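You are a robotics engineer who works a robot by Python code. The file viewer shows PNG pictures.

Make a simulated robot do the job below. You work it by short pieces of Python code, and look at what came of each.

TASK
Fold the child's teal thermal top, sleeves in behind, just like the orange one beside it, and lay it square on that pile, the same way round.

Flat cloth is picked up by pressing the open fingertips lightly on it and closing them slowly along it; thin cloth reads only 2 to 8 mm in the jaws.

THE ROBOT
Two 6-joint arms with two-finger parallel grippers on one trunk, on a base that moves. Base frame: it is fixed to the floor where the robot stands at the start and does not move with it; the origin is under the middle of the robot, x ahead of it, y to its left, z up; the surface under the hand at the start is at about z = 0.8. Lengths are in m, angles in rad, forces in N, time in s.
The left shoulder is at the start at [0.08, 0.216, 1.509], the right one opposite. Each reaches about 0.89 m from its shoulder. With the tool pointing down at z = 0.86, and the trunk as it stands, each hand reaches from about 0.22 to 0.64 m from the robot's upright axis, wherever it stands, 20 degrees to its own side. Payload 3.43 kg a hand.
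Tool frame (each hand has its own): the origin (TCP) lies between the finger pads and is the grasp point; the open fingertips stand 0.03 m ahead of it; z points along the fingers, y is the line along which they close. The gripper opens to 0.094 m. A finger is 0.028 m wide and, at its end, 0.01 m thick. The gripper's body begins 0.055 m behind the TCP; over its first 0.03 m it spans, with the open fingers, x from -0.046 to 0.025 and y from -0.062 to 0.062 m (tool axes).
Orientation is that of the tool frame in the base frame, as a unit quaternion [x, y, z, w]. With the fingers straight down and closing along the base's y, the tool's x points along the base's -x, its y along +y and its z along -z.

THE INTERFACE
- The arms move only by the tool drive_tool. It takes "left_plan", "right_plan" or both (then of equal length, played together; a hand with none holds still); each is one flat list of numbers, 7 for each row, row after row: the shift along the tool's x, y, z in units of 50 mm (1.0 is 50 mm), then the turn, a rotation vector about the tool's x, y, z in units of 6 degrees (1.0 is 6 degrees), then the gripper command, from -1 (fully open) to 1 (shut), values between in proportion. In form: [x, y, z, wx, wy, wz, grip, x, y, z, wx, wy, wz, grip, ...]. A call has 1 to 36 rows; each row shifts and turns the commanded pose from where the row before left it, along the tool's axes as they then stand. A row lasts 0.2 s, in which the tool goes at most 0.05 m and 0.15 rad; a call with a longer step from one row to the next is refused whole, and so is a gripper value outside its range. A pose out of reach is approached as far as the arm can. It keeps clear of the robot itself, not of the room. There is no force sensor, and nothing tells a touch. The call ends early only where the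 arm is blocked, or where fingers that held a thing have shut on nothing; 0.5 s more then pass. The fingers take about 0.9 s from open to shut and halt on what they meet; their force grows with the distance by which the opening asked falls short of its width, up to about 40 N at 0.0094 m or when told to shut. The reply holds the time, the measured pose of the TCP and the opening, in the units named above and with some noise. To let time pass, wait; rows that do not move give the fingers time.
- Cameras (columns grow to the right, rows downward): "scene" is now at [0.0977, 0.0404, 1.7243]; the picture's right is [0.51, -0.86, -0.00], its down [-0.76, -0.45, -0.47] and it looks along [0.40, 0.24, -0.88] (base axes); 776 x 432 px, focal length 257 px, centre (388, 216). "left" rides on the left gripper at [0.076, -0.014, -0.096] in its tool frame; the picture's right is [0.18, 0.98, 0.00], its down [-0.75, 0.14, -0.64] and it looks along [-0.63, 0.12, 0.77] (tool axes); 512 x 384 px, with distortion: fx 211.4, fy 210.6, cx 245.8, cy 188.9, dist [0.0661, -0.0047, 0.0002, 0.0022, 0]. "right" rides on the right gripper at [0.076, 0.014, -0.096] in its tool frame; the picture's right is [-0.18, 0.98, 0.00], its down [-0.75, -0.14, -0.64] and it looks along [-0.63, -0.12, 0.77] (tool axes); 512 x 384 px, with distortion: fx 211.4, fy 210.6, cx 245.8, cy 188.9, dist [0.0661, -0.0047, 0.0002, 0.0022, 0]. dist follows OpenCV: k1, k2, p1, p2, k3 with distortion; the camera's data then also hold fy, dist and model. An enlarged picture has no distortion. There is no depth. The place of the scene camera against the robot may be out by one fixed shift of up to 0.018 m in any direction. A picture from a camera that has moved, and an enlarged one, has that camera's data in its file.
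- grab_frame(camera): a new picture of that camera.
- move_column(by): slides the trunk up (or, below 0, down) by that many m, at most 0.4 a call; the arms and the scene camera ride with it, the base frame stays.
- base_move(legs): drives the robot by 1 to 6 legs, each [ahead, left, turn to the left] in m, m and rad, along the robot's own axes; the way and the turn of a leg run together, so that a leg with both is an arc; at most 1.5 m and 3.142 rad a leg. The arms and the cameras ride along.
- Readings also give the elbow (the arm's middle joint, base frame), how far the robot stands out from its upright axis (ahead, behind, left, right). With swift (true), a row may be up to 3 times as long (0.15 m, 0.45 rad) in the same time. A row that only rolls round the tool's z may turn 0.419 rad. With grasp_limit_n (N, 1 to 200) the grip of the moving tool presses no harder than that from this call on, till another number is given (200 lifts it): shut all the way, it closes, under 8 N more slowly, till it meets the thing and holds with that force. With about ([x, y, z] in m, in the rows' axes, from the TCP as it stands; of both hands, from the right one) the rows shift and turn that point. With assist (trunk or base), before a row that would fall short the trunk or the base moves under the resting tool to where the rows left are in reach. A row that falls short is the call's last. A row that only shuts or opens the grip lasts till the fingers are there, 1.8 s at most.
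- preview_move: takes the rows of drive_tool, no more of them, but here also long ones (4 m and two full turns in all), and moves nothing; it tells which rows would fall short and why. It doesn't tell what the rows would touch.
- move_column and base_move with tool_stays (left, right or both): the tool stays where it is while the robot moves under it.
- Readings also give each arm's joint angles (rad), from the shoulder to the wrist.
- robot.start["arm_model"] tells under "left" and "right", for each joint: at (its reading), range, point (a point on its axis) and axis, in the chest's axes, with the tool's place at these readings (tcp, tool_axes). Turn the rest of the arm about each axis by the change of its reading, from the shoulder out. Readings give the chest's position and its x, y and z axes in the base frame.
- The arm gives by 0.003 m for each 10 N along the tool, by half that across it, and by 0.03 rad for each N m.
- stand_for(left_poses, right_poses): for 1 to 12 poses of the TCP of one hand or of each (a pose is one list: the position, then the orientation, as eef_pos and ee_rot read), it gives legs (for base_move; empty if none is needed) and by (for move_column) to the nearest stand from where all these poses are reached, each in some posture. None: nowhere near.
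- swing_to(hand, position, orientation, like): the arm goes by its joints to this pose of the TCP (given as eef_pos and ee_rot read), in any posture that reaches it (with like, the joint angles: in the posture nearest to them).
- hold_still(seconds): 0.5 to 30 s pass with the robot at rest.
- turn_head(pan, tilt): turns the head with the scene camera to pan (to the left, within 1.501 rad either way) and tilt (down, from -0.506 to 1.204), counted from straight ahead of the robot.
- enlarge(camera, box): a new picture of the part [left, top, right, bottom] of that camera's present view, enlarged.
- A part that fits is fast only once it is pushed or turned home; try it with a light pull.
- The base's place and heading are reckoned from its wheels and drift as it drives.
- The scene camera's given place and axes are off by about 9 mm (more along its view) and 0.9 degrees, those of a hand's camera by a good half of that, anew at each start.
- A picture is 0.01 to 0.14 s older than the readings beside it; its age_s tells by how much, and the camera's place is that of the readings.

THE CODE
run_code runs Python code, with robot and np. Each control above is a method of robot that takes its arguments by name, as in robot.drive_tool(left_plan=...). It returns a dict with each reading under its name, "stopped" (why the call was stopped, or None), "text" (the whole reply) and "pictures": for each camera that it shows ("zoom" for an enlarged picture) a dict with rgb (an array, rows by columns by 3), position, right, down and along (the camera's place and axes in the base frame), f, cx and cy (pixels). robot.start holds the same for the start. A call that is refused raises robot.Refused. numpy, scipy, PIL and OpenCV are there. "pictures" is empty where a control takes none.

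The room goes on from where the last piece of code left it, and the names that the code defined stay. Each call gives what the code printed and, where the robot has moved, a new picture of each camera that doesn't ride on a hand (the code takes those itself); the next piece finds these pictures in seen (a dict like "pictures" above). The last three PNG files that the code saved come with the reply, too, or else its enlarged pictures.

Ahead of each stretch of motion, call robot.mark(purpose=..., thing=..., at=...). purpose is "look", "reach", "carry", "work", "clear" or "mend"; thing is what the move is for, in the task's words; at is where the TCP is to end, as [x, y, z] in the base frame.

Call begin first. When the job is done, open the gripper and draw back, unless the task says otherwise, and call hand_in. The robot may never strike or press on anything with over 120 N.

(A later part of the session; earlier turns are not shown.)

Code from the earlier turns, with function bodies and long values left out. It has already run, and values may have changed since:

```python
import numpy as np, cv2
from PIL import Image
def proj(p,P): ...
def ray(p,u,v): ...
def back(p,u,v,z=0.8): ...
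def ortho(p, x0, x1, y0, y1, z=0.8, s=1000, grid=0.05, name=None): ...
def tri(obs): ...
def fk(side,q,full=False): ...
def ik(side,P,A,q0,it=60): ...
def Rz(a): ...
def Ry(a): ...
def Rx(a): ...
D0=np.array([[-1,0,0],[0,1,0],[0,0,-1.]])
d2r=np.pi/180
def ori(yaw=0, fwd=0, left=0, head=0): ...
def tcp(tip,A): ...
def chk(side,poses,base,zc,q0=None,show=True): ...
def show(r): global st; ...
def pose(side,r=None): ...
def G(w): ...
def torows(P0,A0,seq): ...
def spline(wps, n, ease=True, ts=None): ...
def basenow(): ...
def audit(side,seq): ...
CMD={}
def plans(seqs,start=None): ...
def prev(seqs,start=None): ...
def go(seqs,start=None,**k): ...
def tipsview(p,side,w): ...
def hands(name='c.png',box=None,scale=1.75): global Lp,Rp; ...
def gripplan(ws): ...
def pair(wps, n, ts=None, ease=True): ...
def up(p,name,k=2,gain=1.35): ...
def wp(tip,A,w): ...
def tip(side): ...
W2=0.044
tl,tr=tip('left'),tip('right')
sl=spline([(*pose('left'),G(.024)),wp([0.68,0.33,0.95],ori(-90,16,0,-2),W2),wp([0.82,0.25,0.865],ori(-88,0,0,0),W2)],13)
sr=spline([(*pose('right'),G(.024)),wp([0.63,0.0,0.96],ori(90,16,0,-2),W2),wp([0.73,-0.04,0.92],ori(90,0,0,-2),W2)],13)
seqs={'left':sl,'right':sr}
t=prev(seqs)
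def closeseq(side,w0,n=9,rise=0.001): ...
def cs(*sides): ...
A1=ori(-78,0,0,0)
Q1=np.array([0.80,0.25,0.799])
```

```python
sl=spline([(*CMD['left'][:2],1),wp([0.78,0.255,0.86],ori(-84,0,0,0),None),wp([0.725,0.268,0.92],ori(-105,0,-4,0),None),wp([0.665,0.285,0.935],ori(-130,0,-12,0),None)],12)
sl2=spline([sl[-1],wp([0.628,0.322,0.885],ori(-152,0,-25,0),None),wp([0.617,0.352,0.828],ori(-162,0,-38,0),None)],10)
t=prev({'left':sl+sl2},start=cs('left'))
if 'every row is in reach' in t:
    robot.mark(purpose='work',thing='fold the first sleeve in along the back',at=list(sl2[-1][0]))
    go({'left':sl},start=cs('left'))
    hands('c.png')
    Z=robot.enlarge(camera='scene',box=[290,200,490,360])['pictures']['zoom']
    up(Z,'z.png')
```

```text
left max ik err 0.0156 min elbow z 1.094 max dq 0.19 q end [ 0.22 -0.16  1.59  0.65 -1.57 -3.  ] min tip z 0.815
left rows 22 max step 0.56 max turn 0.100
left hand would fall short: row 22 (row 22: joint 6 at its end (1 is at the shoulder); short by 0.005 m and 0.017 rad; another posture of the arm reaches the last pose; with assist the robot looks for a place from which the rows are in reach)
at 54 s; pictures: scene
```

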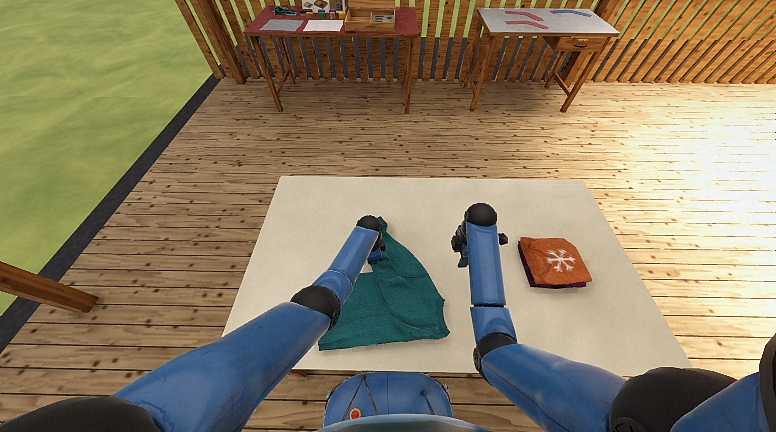

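```python
sl2=spline([sl[-1],wp([0.628,0.322,0.885],ori(-148,0,-25,0),None),wp([0.617,0.352,0.828],ori(-153,0,-36,0),None)],10)
t=prev({'left':sl+sl2},start=cs('left'))
if 'every row is in reach' in t:
    robot.mark(purpose='work',thing='fold the first sleeve in along the back',at=list(sl2[-1][0]))
    go({'left':sl},start=cs('left'))
    hands('c.png')
    Z=robot.enlarge(camera='scene',box=[290,200,490,360])['pictures']['zoom']
    up(Z,'z.png')
```

```text
left max ik err 0.0001 min elbow z 1.094 max dq 0.19 q end [ 0.2  -0.16  1.61  0.62 -1.56 -2.87] min tip z 0.815
left rows 22 max step 0.56 max turn 0.100
every row is in reach
left rows 12 max step 0.56 max turn 0.100
stopped None; clock 56.5; left_eef_pos [0.6653, 0.2911, 0.9648]; left_width 0.0029; right_eef_pos [0.73, -0.039, 0.9504]; right_width 0.0438; robot x, y, heading [0.2433, 0.2301, -0.038]; chest position [0.2443, 0.2337, 1.4579]; left_elbow [0.37, 0.433, 1.096]; right_elbow [0.416, 0.002, 1.108]; 
left off mm [ 0.3 -0.1  0.5] deg [-0.1  0.1 -0.2]
at 57 s; pictures: scene, c.png, z.png
```

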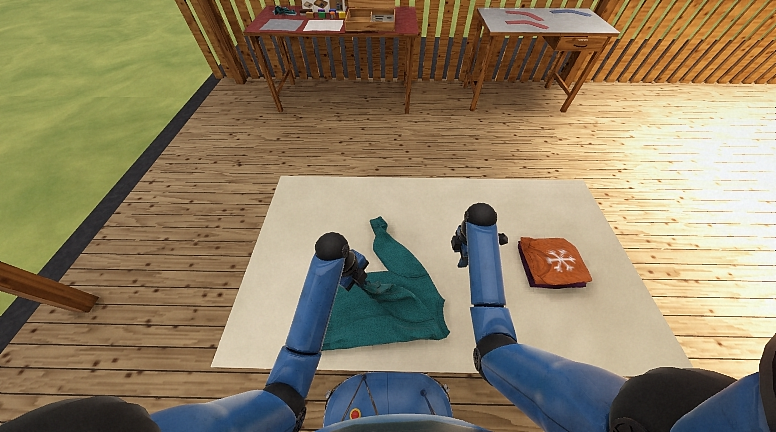

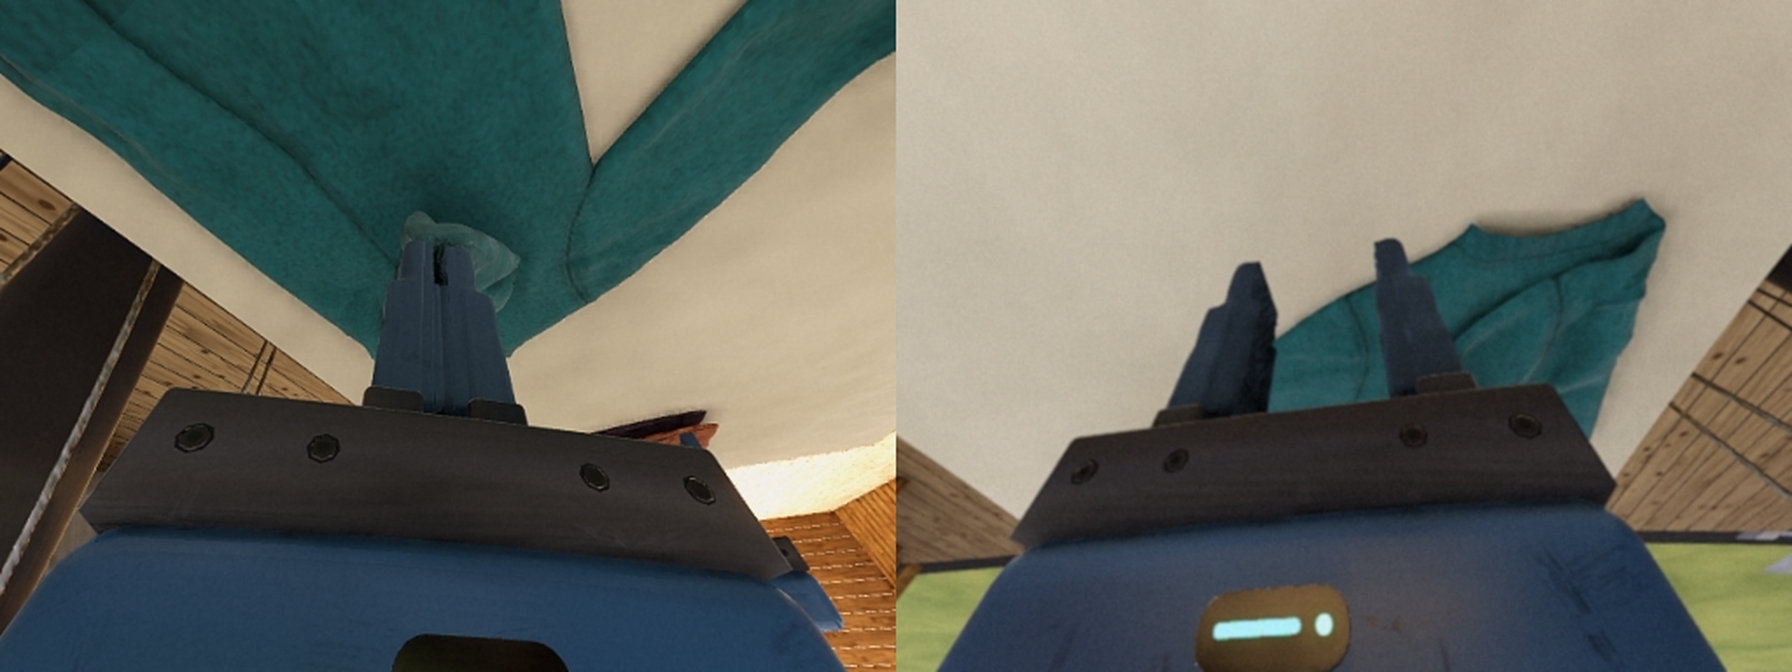

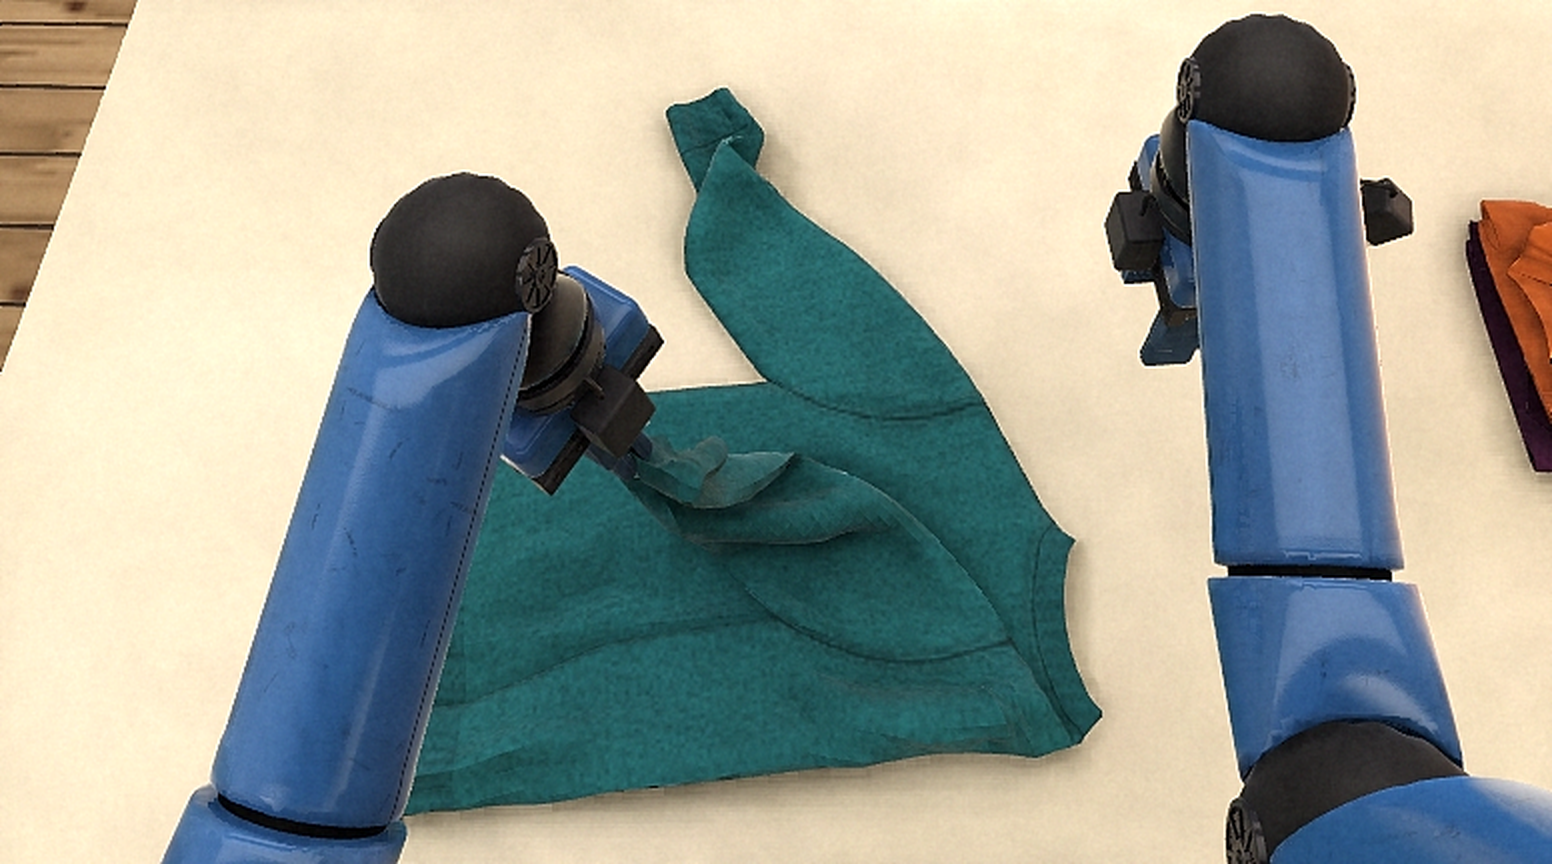

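```python
sl2=spline([sl[-1],wp([0.615,0.322,0.89],ori(-148,0,-25,0),None),wp([0.603,0.356,0.828],ori(-153,0,-36,0),None)],10)
t=prev({'left':sl2},start=cs('left'))
if 'every row is in reach' in t:
    go({'left':sl2},start=cs('left'))
    hands('c.png')
    Z=robot.enlarge(camera='scene',box=[290,200,490,360])['pictures']['zoom']
    up(Z,'z.png')
    ortho(Z,0.45,1.05,-0.1,0.5,z=0.807,s=1400,name='o.png')
```

```text
left max ik err 0.0000 min elbow z 1.094 max dq 0.15 q end [ 0.22 -0.2   1.64  0.62 -1.57 -2.89] min tip z 0.828
left rows 10 max step 0.52 max turn 0.075
every row is in reach
left rows 10 max step 0.52 max turn 0.075
stopped None; clock 59.1; left_eef_pos [0.6024, 0.3742, 0.8523]; left_width 0.0029; right_eef_pos [0.7301, -0.0391, 0.9503]; right_width 0.0438; robot x, y, heading [0.2433, 0.2301, -0.038]; chest position [0.2445, 0.2337, 1.4579]; left_elbow [0.297, 0.439, 1.096]; right_elbow [0.416, 0.002, 1.108]; 
left off mm [-0.6  0.6  0. ] deg [-0.1  0.1  0.3]
at 59 s; pictures: scene, c.png, z.png, o.png
```

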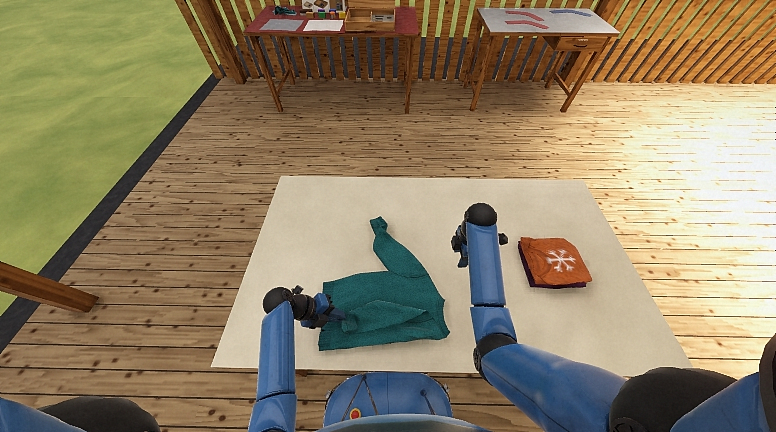

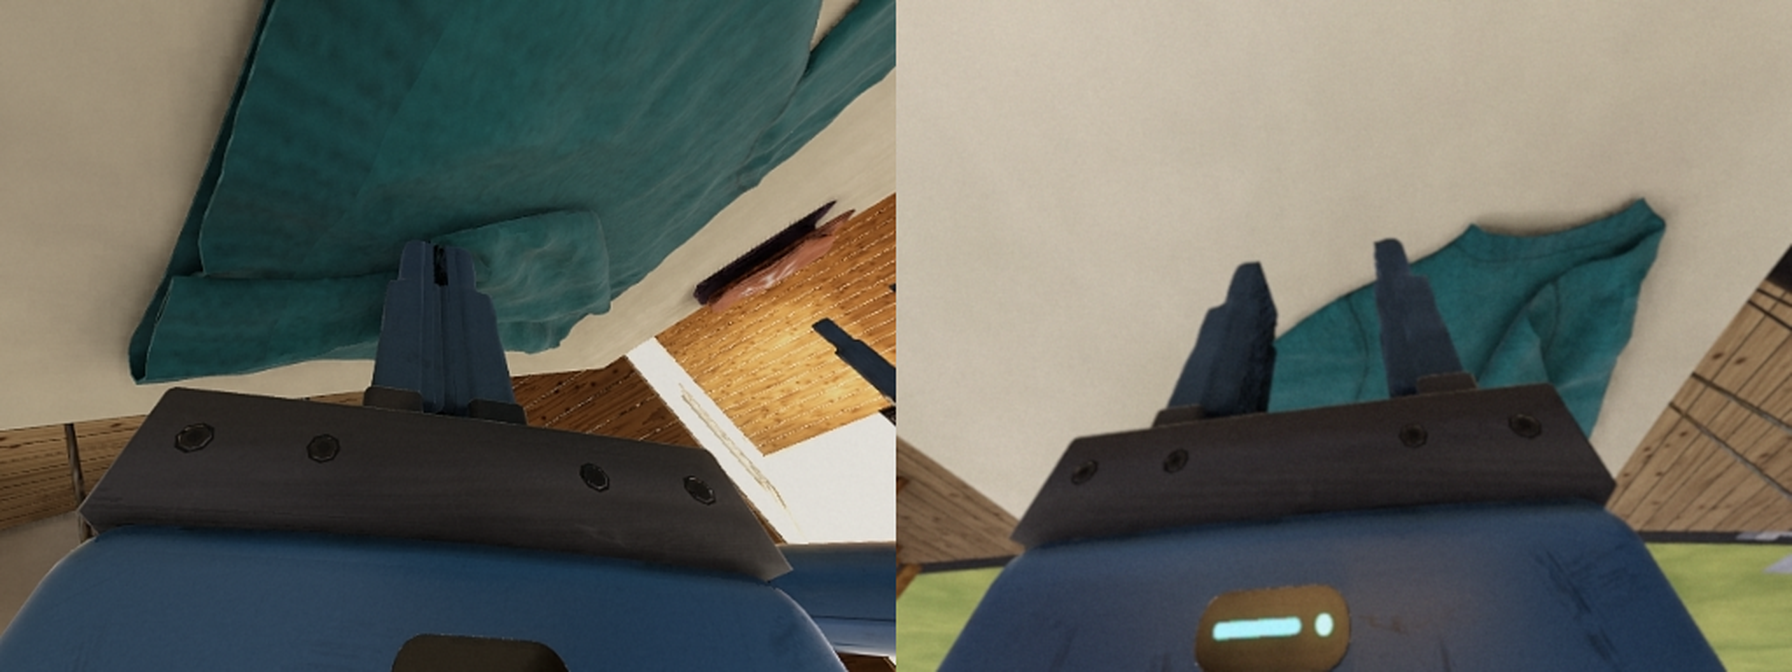

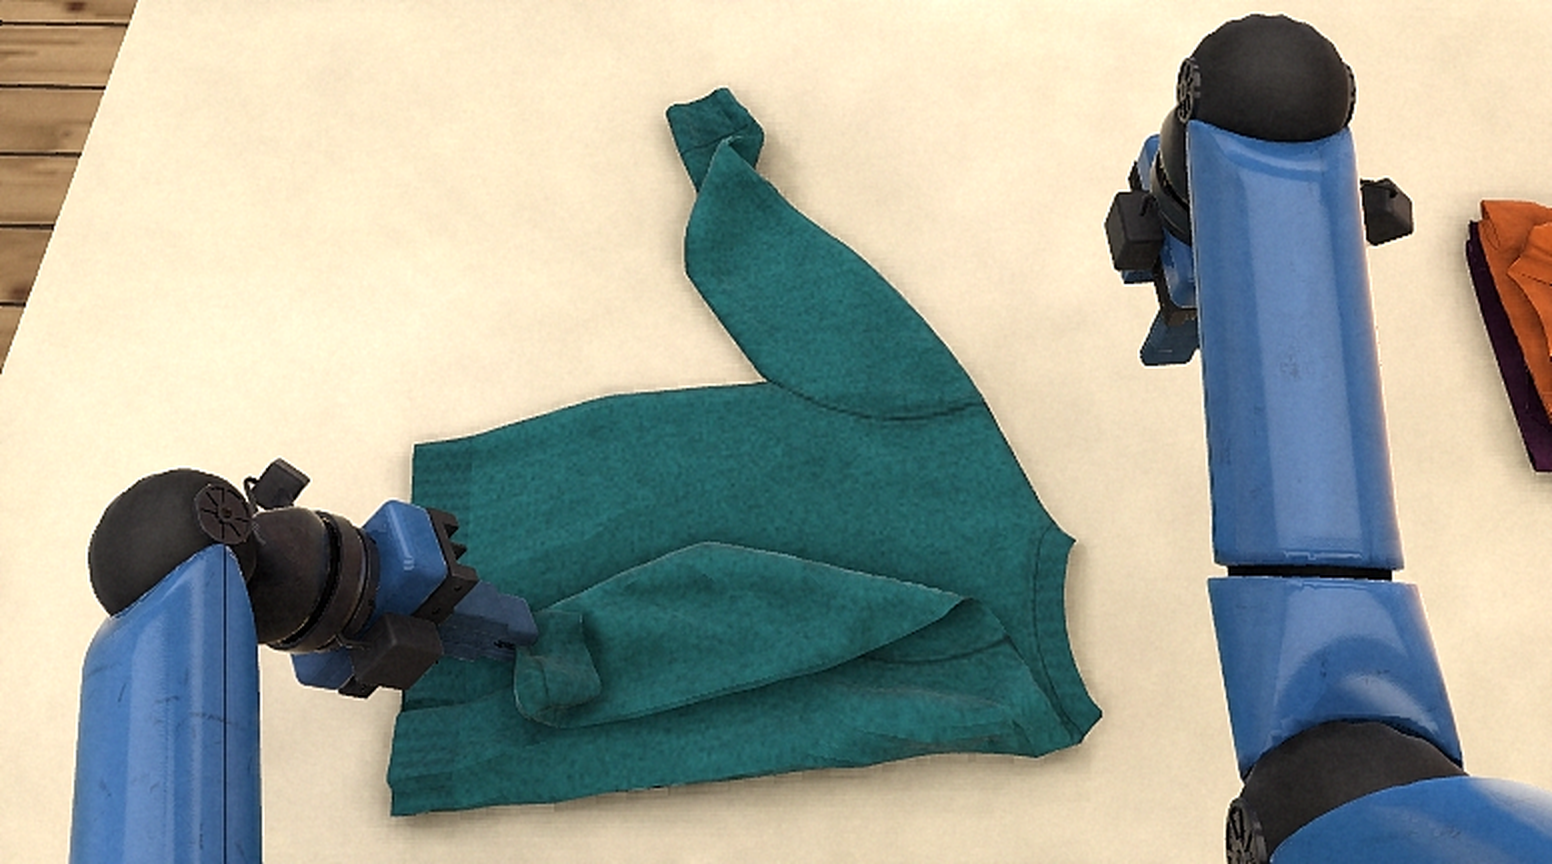

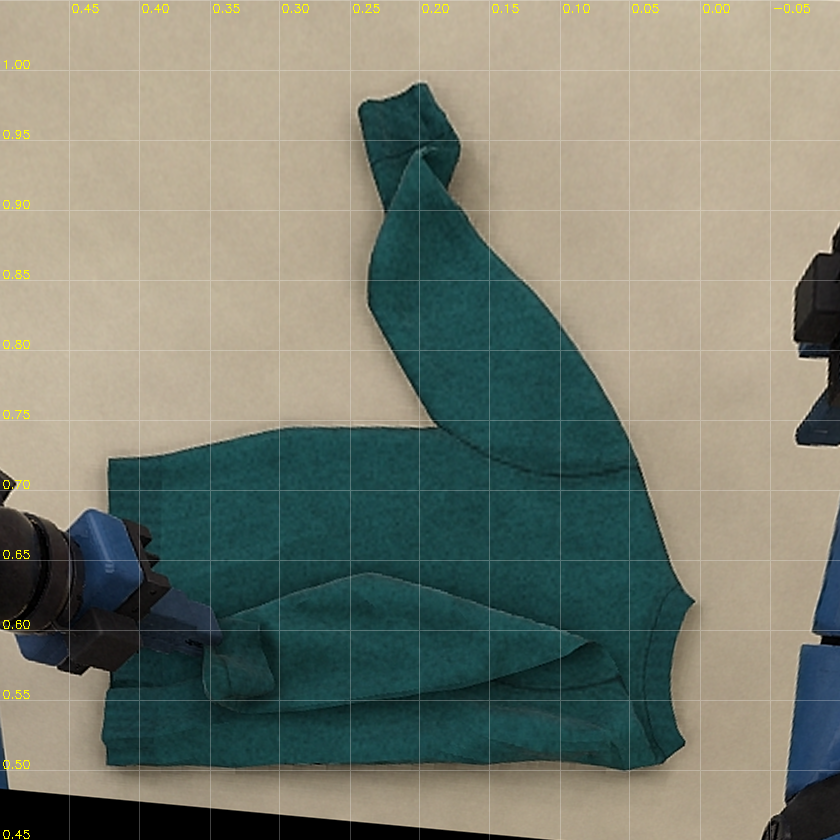

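```python
robot.mark(purpose='clear',thing='cuff of the first sleeve',at=[0.61,0.40,0.89])
show(robot.drive_tool(left_plan=gripplan([0.02])))
P,A=pose('left'); tl=tip('left'); WL=0.036; WR=0.05
AL=ori(-90,0,0,0); AR=ori(70,0,0,0)
sl=spline([(P,A,G(.02)),wp(tl-0.028*A[:,2],A,.024),wp([0.655,0.40,0.875],ori(-122,0,-18,0),WL),wp([0.71,0.41,0.85],AL,WL)],14)
sr=spline([(*pose('right'),G(W2)),wp([0.778,0.115,0.855],AR,WR)],14)
seqs={'left':sl,'right':sr}
t=prev(seqs)
if 'every row is in reach' in t:
    robot.mark(purpose='reach',thing='far hem corner and far sleeve root',at=list(sl[-1][0]))
    go(seqs)
    hands('c.png')
    a=ortho(Lp,0.48,0.86,0.2,0.55,z=0.804,s=2000); b=ortho(Rp,0.52,0.90,-0.05,0.30,z=0.804,s=2000)
    Image.fromarray(np.hstack([a,b])).save('o.png')
    Z=robot.enlarge(camera='scene',box=[290,200,490,360])['pictures']['zoom']
    up(Z,'z.png')
```

```text
stopped None; clock 59.9; left_eef_pos [0.6027, 0.3741, 0.8528]; left_width 0.02; right_eef_pos [0.7301, -0.0391, 0.9504]; right_width 0.0438; robot x, y, heading [0.2433, 0.2301, -0.038]; chest position [0.2443, 0.2337, 1.4579]; left_elbow [0.297, 0.439, 1.096]; right_elbow [0.416, 0.002, 1.108]; 
left max ik err 0.0000 min elbow z 1.094 max dq 0.13 q end [-0.05  0.06  1.58 -0.   -1.64 -1.48] min tip z 0.843
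right max ik err 0.0001 min elbow z 1.108 max dq 0.06 q end [-0.25  0.34  1.22  0.   -1.56 -1.01] min tip z 0.855
left rows 14 max step 0.35 max turn 0.110
right rows 14 max step 0.29 max turn 0.027
every row is in reach
left rows 14 max step 0.35 max turn 0.110
right rows 14 max step 0.29 max turn 0.027
stopped None; clock 63.3; left_eef_pos [0.7107, 0.4091, 0.8803]; left_width 0.036; right_eef_pos [0.7783, 0.1152, 0.8856]; right_width 0.0498; robot x, y, heading [0.2433, 0.2301, -0.038]; chest position [0.2443, 0.2337, 1.4579]; left_elbow [0.393, 0.44, 1.099]; right_elbow [0.468, 0.048, 1.129]; 
left off mm [ 0.7 -0.9  0.3] deg [ 0.2 -0.  -0.3]
right off mm [0.3 0.2 0.6] deg [ 0.2  0.1 -0.2]
at 63 s; pictures: scene, c.png, o.png, z.png
```

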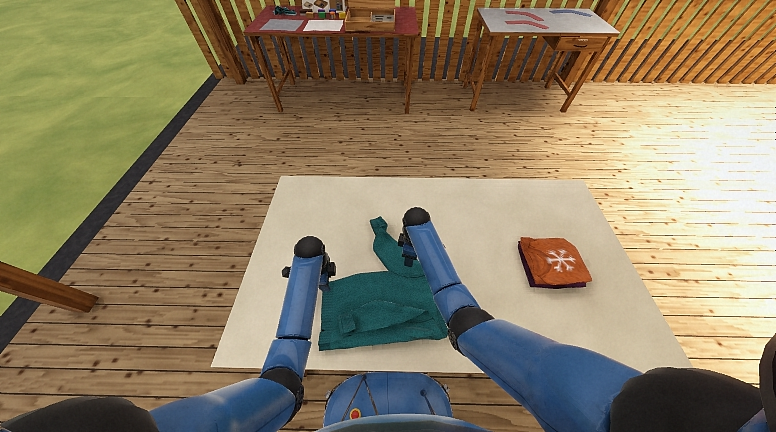

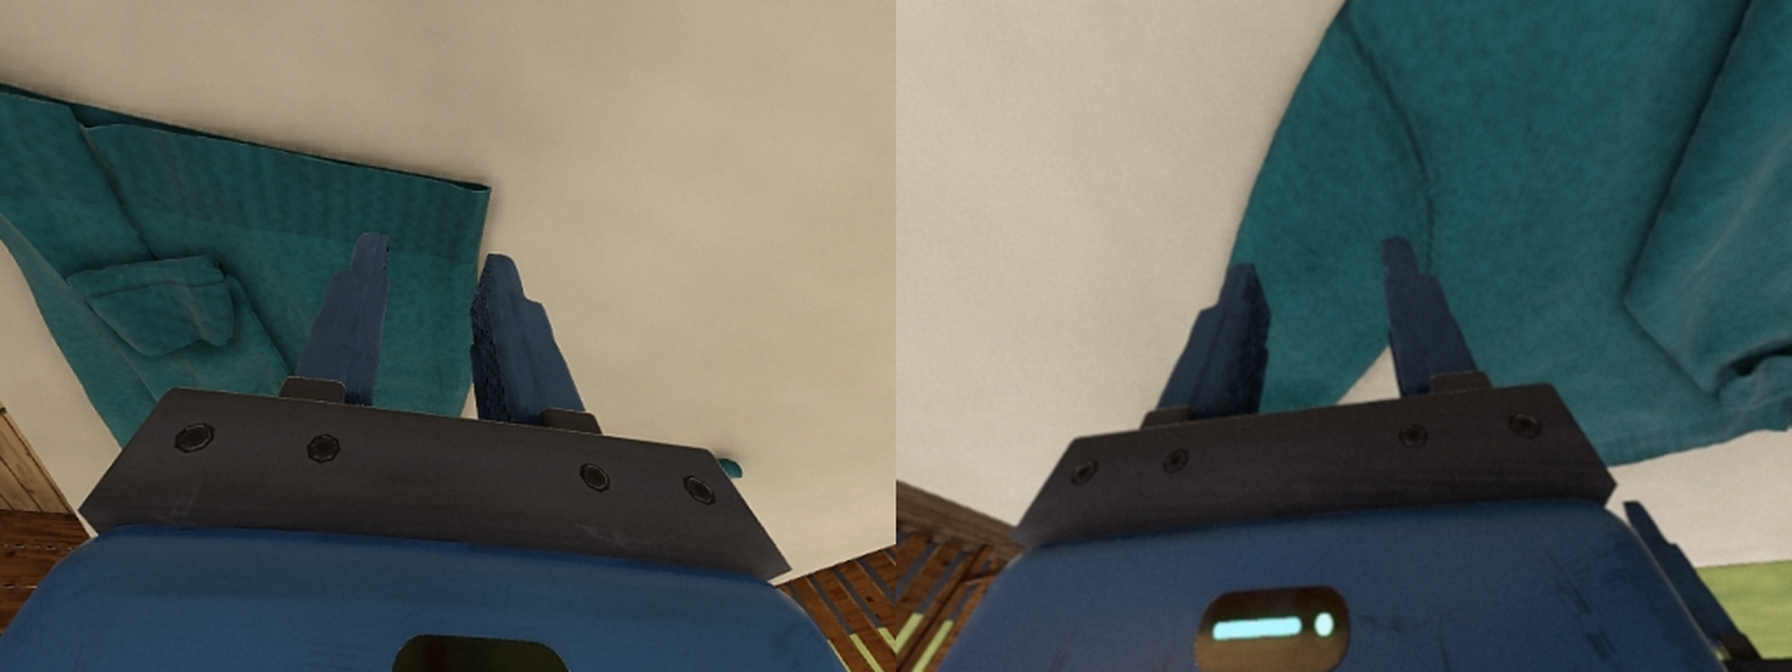

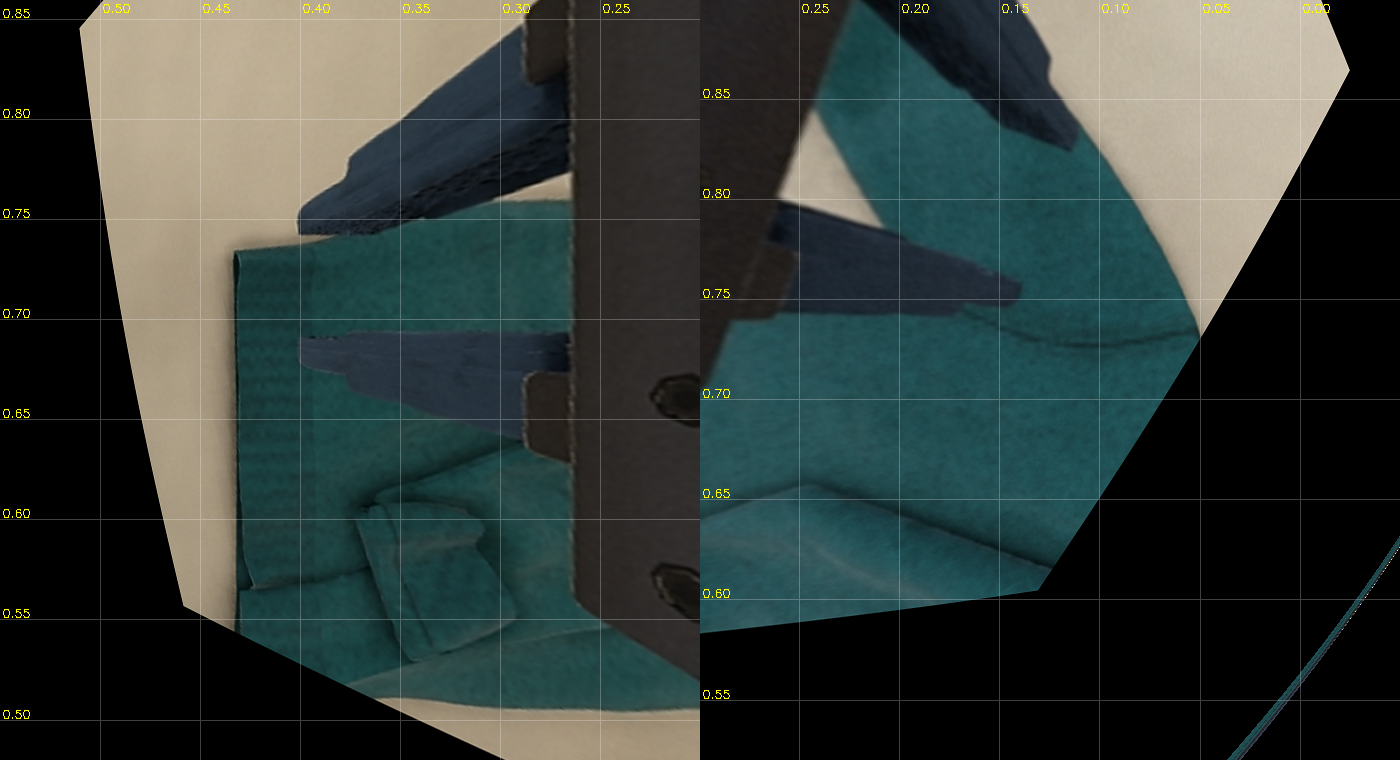

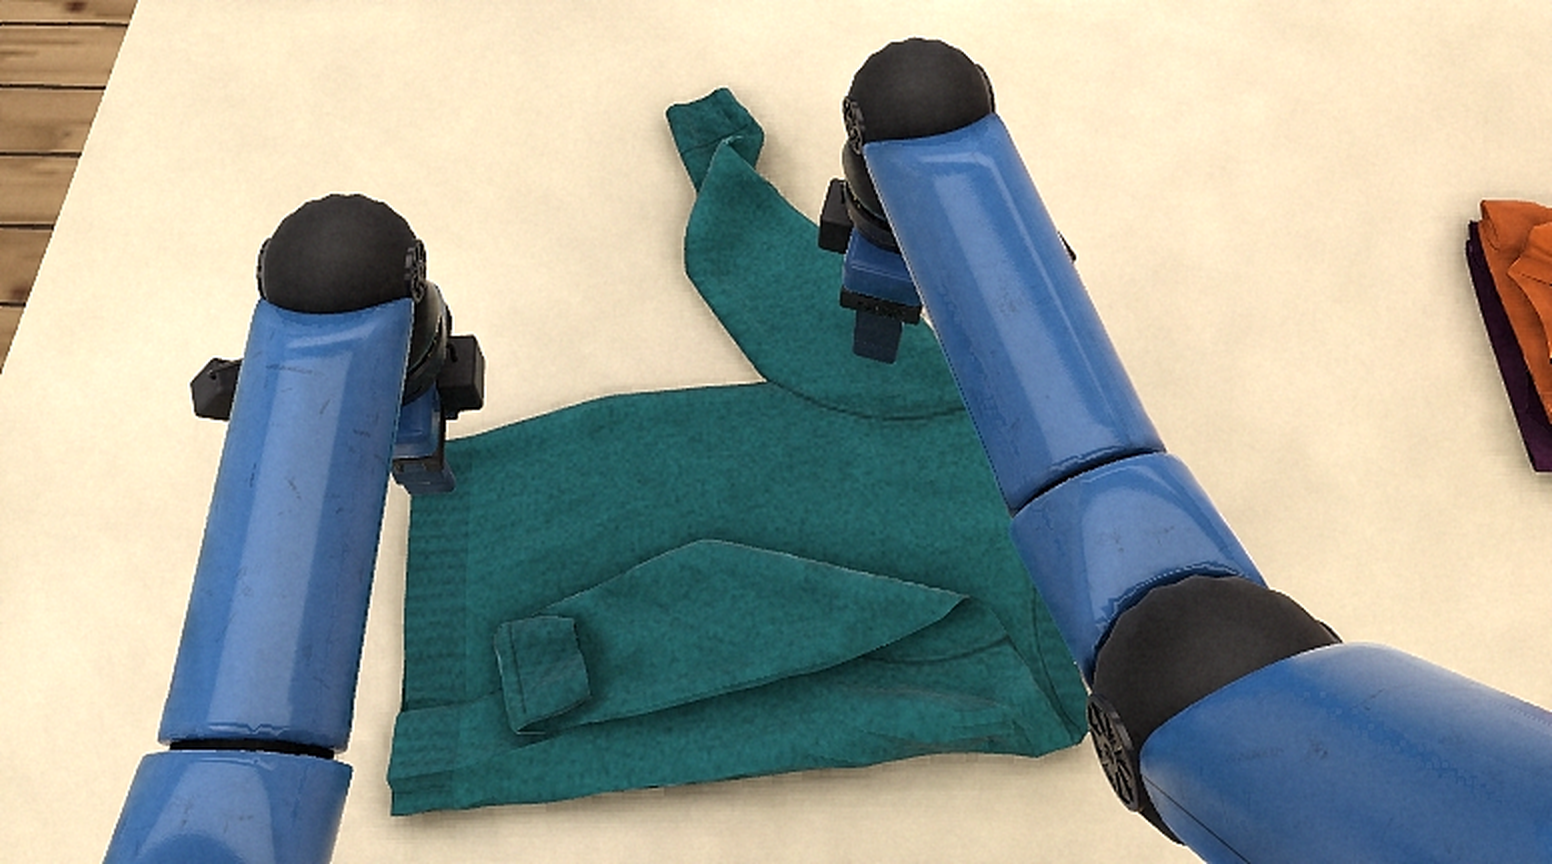

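```python
QL=np.array([0.710,0.413,0.799]); QR=np.array([0.778,0.121,0.799])
robot.mark(purpose='reach',thing='far hem corner and far sleeve root',at=list(tcp(QL,AL)))
go({'left':spline([(*pose('left'),G(WL)),wp(QL,AL,WL)],5),'right':spline([(*pose('right'),G(WR)),wp(QR,AR,WR)],5)})
def closeshift(side,w0,dirn,n=8,rise=0.001,wend=0.004):
    P,A,_=CMD[side]; dirn=np.array(dirn,float)
    ws=list(np.linspace(w0,0,n+1)[1:])+[0,0]
    return [(P+dirn*(w0-max(w,wend))/2+np.array([0,0,rise*(i+1)/len(ws)]),A,G(w)) for i,w in enumerate(ws)]
robot.mark(purpose='work',thing='pinch the far side of the teal thermal top',at=list(tcp(QL,AL)))
go({'left':closeshift('left',WL,[-1,0,0]),'right':closeshift('right',WR,[-np.cos(20*d2r),np.sin(20*d2r),0])},start=cs('left','right'))
hands('c.png',box=[130,70,370,250])
Z=robot.enlarge(camera='scene',box=[290,200,490,360])['pictures']['zoom']
up(Z,'z.png')
```

```text
left rows 5 max step 0.32 max turn 0.002
right rows 5 max step 0.36 max turn 0.002
stopped None; clock 64.8; left_eef_pos [0.7099, 0.4123, 0.8326]; left_width 0.036; right_eef_pos [0.7783, 0.1206, 0.832]; right_width 0.0498; robot x, y, heading [0.2432, 0.23, -0.038]; chest position [0.2424, 0.2334, 1.4582]; left_elbow [0.398, 0.44, 1.1]; right_elbow [0.483, 0.053, 1.138]; 
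left off mm [-0.1 -0.7  3.6] deg [ 0.1 -0.1  0.2]
right off mm [ 0.3 -0.4  3. ] deg [ 0.2 -0.1 -0.2]
left rows 10 max step 0.05 max turn 0.000
right rows 10 max step 0.06 max turn 0.000
stopped None; clock 66.9; left_eef_pos [0.6961, 0.4129, 0.8328]; left_width 0.0025; right_eef_pos [0.7582, 0.1289, 0.8321]; right_width 0.0034; robot x, y, heading [0.2433, 0.2301, -0.038]; chest position [0.2435, 0.2334, 1.4579]; left_elbow [0.383, 0.441, 1.097]; right_elbow [0.46, 0.052, 1.126]; 
left off mm [ 2.1 -0.1  2.8] deg [ 0.  -0.2 -0. ]
right off mm [1.8 0.  2.1] deg [ 0.  -0.4 -0.2]
at 67 s; pictures: scene, c.png, z.png
```

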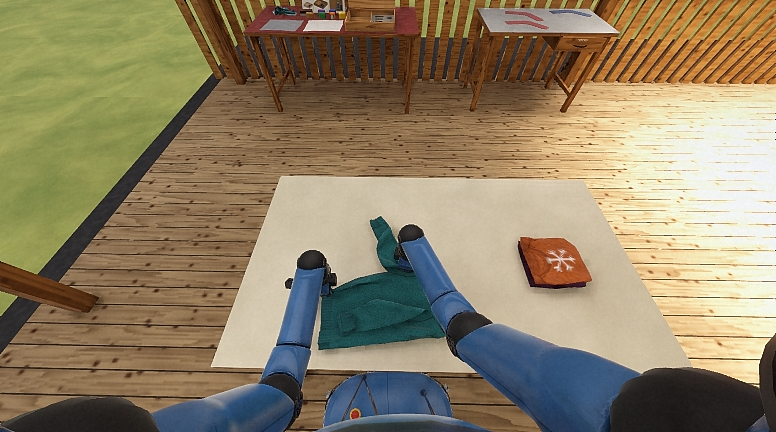

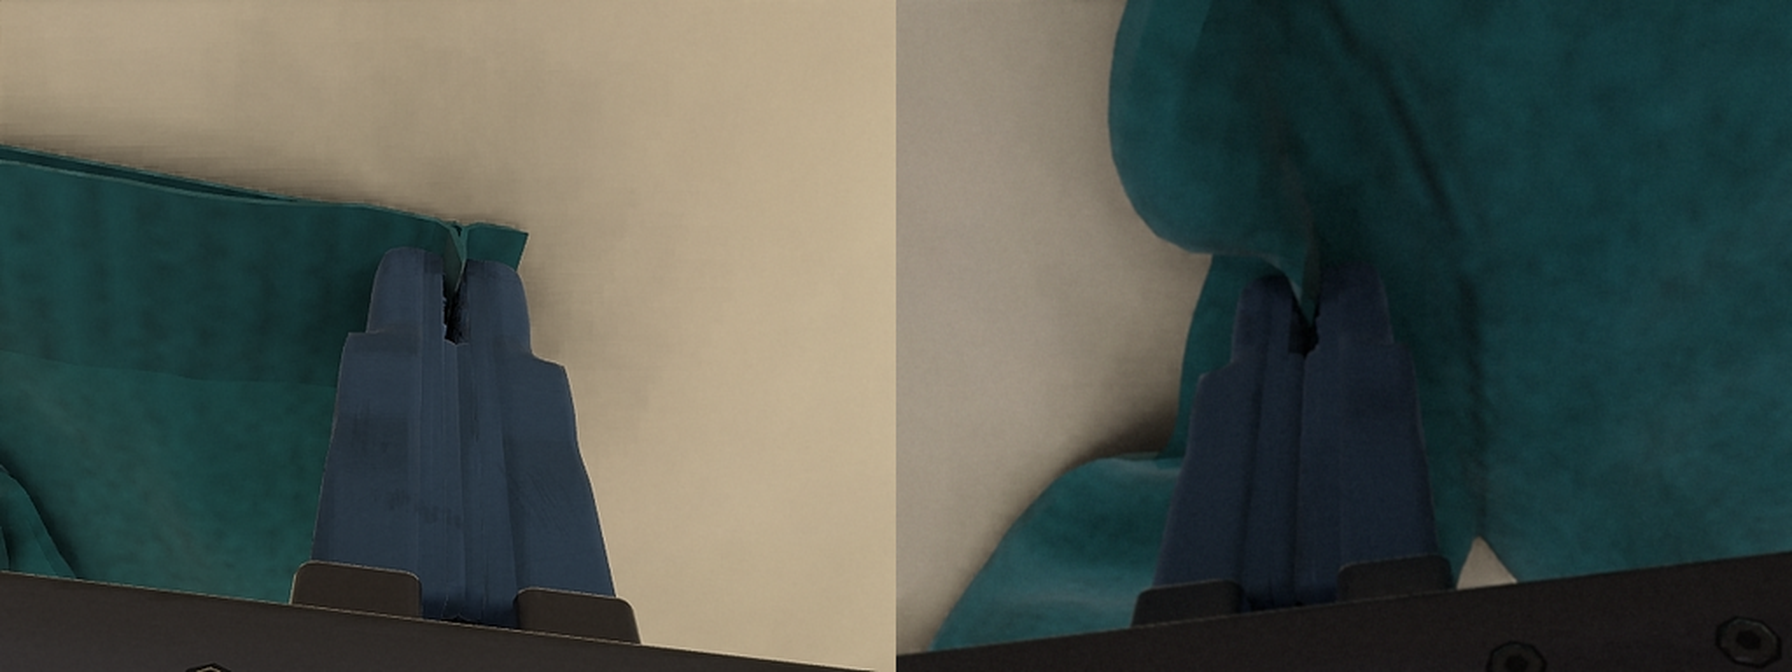

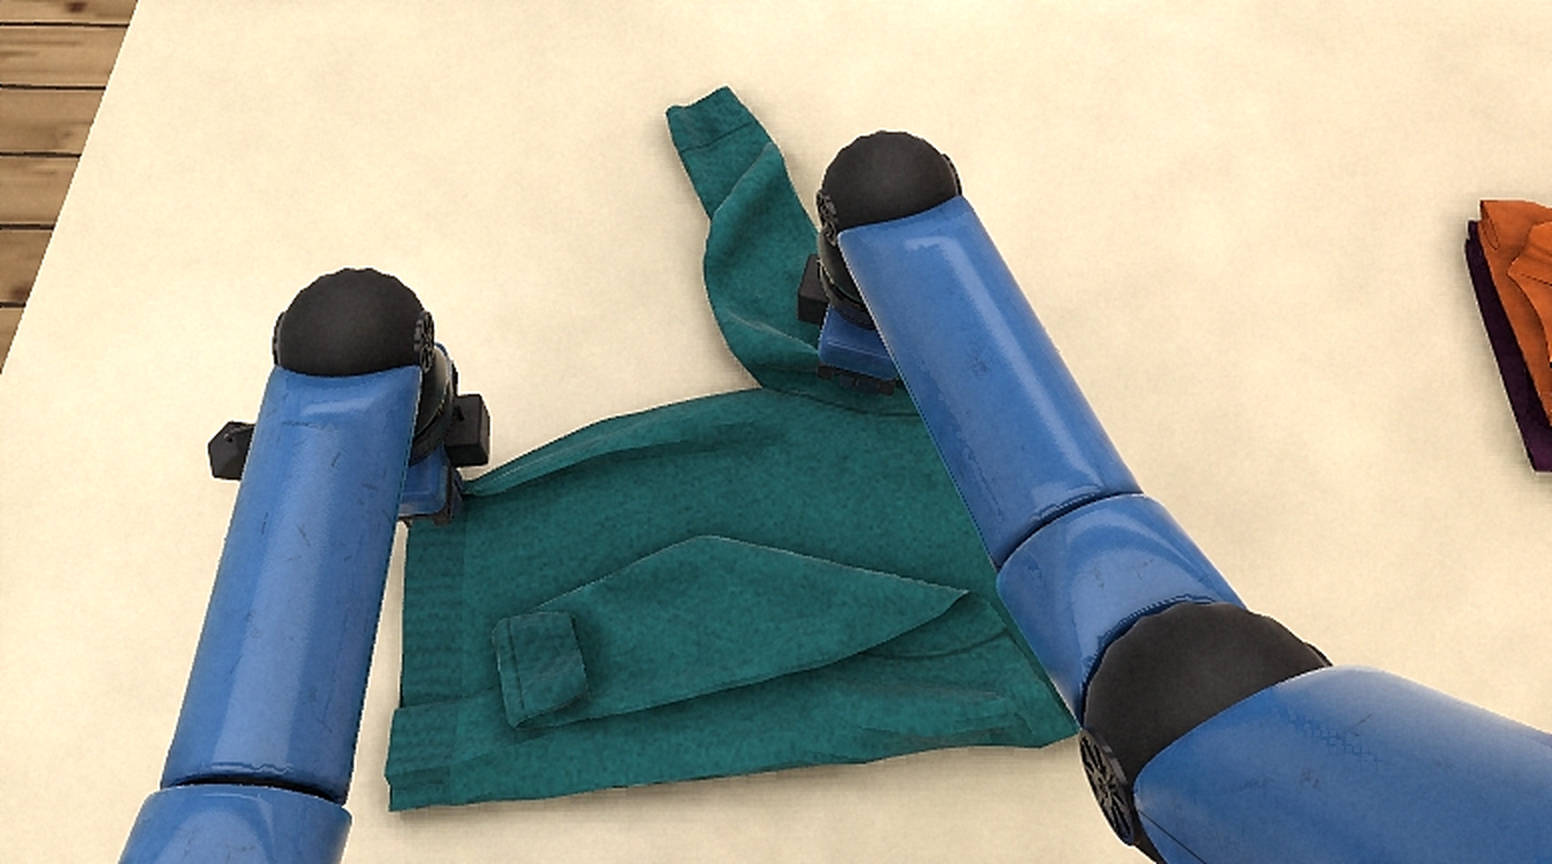

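```python
def oriR(yaw,f,az):  # fingers lean by f towards azimuth az, closing line at yaw
    return Rz(az*d2r)@Ry(-f*d2r)@Rz((yaw-az)*d2r)@D0
ts=[0,1,2,3]
sl=spline([(*CMD['left'][:2],1),wp([0.683,0.413,0.828],ori(-90,6,0,0),None),wp([0.663,0.413,0.853],ori(-90,20,0,0),None),wp([0.642,0.413,0.862],ori(-90,36,0,0),None)],13,ts=ts)
sr=spline([(*CMD['right'][:2],1),wp([0.74,0.129,0.848],oriR(76,5,-14),None),wp([0.69,0.13,0.888],oriR(90,18,0),None),wp([0.635,0.131,0.885],oriR(104,32,14),None)],13,ts=ts)
sl2=spline([sl[-1],wp([0.643,0.413,0.842],ori(-90,46,0,0),None),wp([0.658,0.413,0.821],ori(-90,50,0,0),None)],8,ts=[0,1,2])
sr2=spline([sr[-1],wp([0.617,0.131,0.862],oriR(110,42,20),None),wp([0.615,0.131,0.832],oriR(112,48,22),None)],8,ts=[0,1,2])
t=prev({'left':sl+sl2,'right':sr+sr2},start=cs('left','right'))
if 'every row is in reach' in t:
    robot.mark(purpose='work',thing='fold the second side over the back',at=list(sl2[-1][0]))
    go({'left':sl,'right':sr},start=cs('left','right'))
    hands('c.png')
    Z=robot.enlarge(camera='scene',box=[290,200,490,360])['pictures']['zoom']
    up(Z,'z.png')
```

```text
left max ik err 0.0001 min elbow z 1.094 max dq 0.11 q end [-0.18 -0.48  1.69 -0.46 -0.38 -1.  ] min tip z 0.803
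right max ik err 0.0001 min elbow z 1.094 max dq 0.13 q end [-0.39 -0.5   1.76  0.06 -0.42 -1.65] min tip z 0.806
left rows 21 max step 0.21 max turn 0.075
right rows 21 max step 0.42 max turn 0.092
every row is in reach
left rows 13 max step 0.21 max turn 0.075
right rows 13 max step 0.42 max turn 0.092
stopped None; clock 70.1; left_eef_pos [0.6239, 0.4128, 0.8854]; left_width 0.0024; right_eef_pos [0.6197, 0.1276, 0.9107]; right_width 0.0034; robot x, y, heading [0.2433, 0.2301, -0.038]; chest position [0.2444, 0.2337, 1.4579]; left_elbow [0.197, 0.472, 1.121]; right_elbow [0.221, -0.026, 1.108]; 
left off mm [-0.5 -0.2 -0.9] deg [-0.1 -0.1  0.2]
right off mm [0.1 0.4 0.3] deg [ 0.1 -0.1 -0.2]
at 70 s; pictures: scene, c.png, z.png
```

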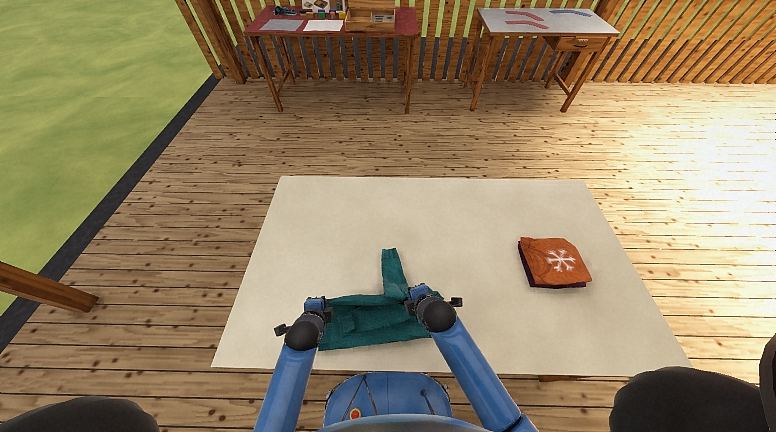

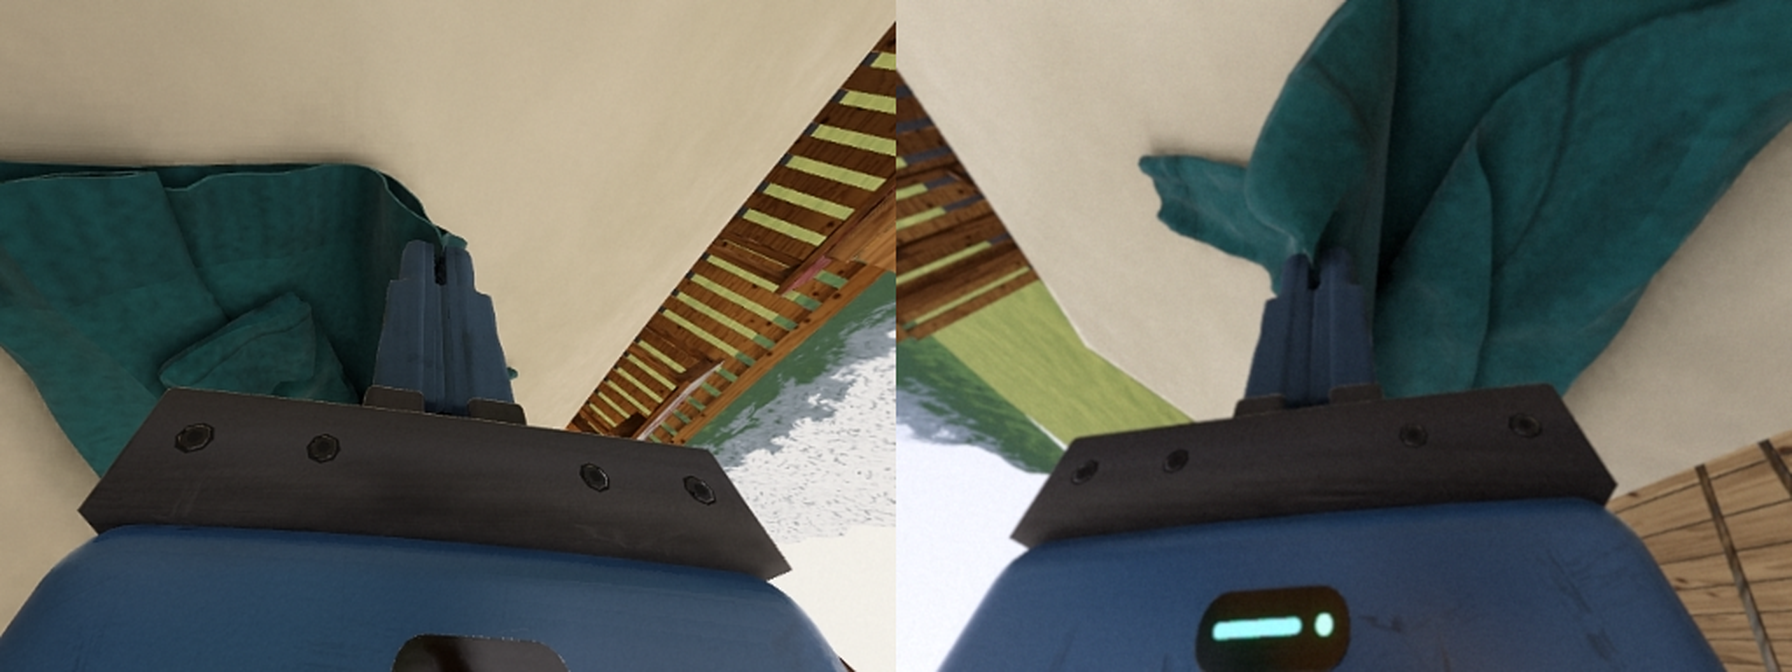

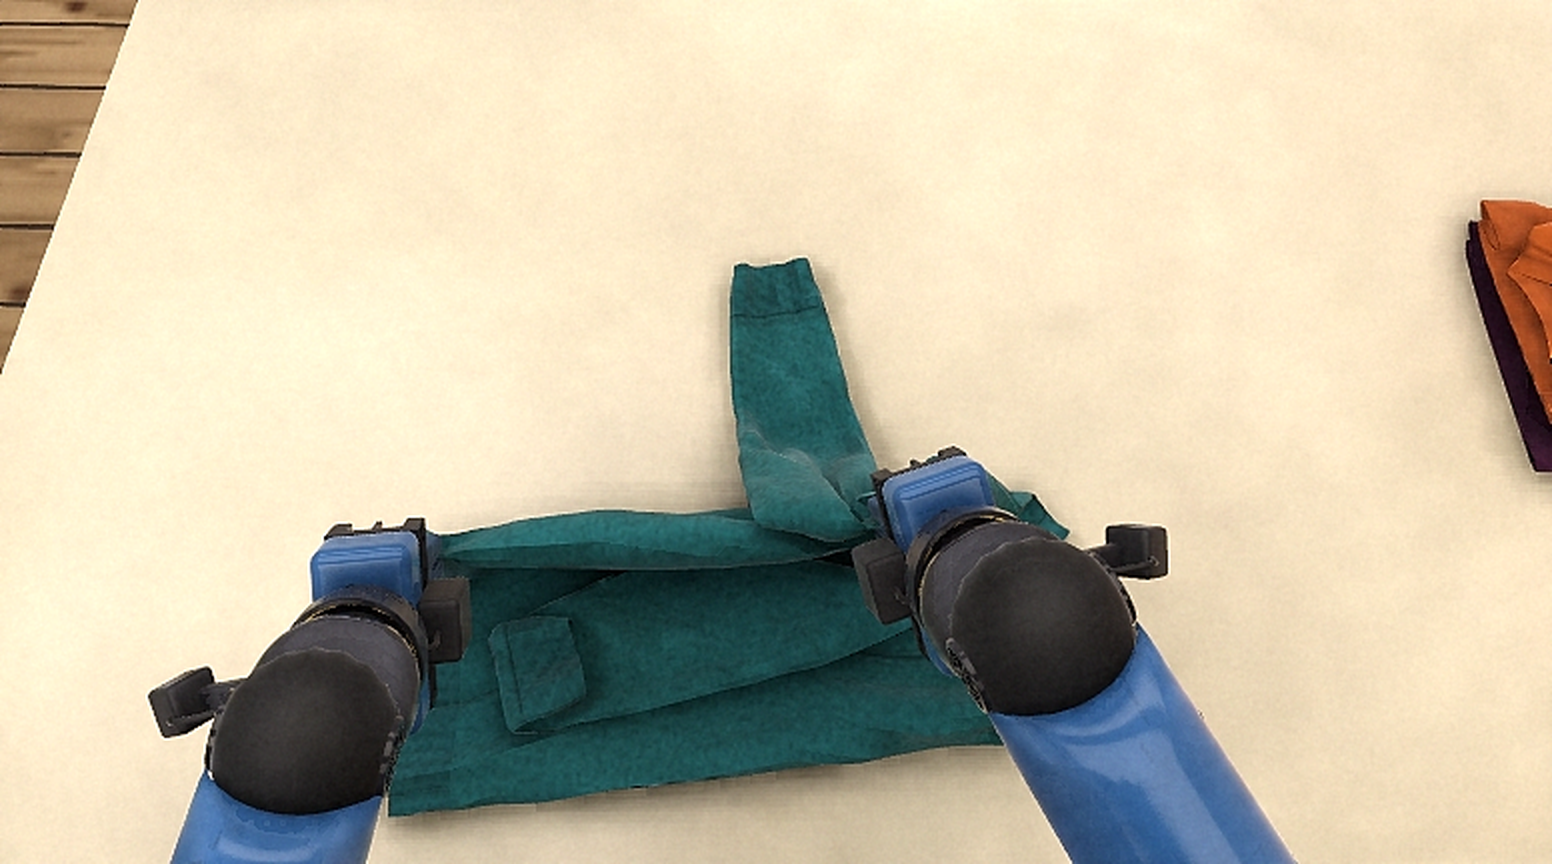

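```python
sl2=spline([sl[-1],wp([0.638,0.413,0.842],ori(-90,46,0,0),None),wp([0.652,0.413,0.821],ori(-90,50,0,0),None)],8,ts=[0,1,2])
sr2=spline([sr[-1],wp([0.607,0.131,0.866],oriR(104,42,14),None),wp([0.603,0.131,0.835],oriR(106,48,16),None)],8,ts=[0,1,2])
t=prev({'left':sl2,'right':sr2},start=cs('left','right'))
if 'every row is in reach' in t:
    go({'left':sl2,'right':sr2},start=cs('left','right'))
    hands('c.png')
    Z=robot.enlarge(camera='scene',box=[300,235,470,365])['pictures']['zoom']
    up(Z,'z.png')
    ortho(Z,0.45,0.95,-0.1,0.5,z=0.81,s=1600,name='o.png')
```

```text
left max ik err 0.0001 min elbow z 1.122 max dq 0.11 q end [-0.19 -0.5   1.7  -0.49 -0.38 -0.96] min tip z 0.821
right max ik err 0.0001 min elbow z 1.111 max dq 0.11 q end [-0.56 -0.53  1.78 -0.4  -0.46 -1.05] min tip z 0.835
left rows 8 max step 0.17 max turn 0.056
right rows 8 max step 0.26 max turn 0.056
every row is in reach
left rows 8 max step 0.17 max turn 0.056
right rows 8 max step 0.26 max turn 0.056
stopped None; clock 72.5; left_eef_pos [0.6287, 0.4128, 0.8406]; left_width 0.0024; right_eef_pos [0.5817, 0.1249, 0.8556]; right_width 0.0034; robot x, y, heading [0.2433, 0.2301, -0.038]; chest position [0.2442, 0.2336, 1.4579]; left_elbow [0.197, 0.478, 1.122]; right_elbow [0.182, -0.059, 1.127]; 
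left off mm [-0.3 -0.2  0.3] deg [-0.1  0.1  0.1]
right off mm [0.1 0.  0.5] deg [0.3 0.2 0.1]
at 72 s; pictures: scene, c.png, z.png, o.png
```

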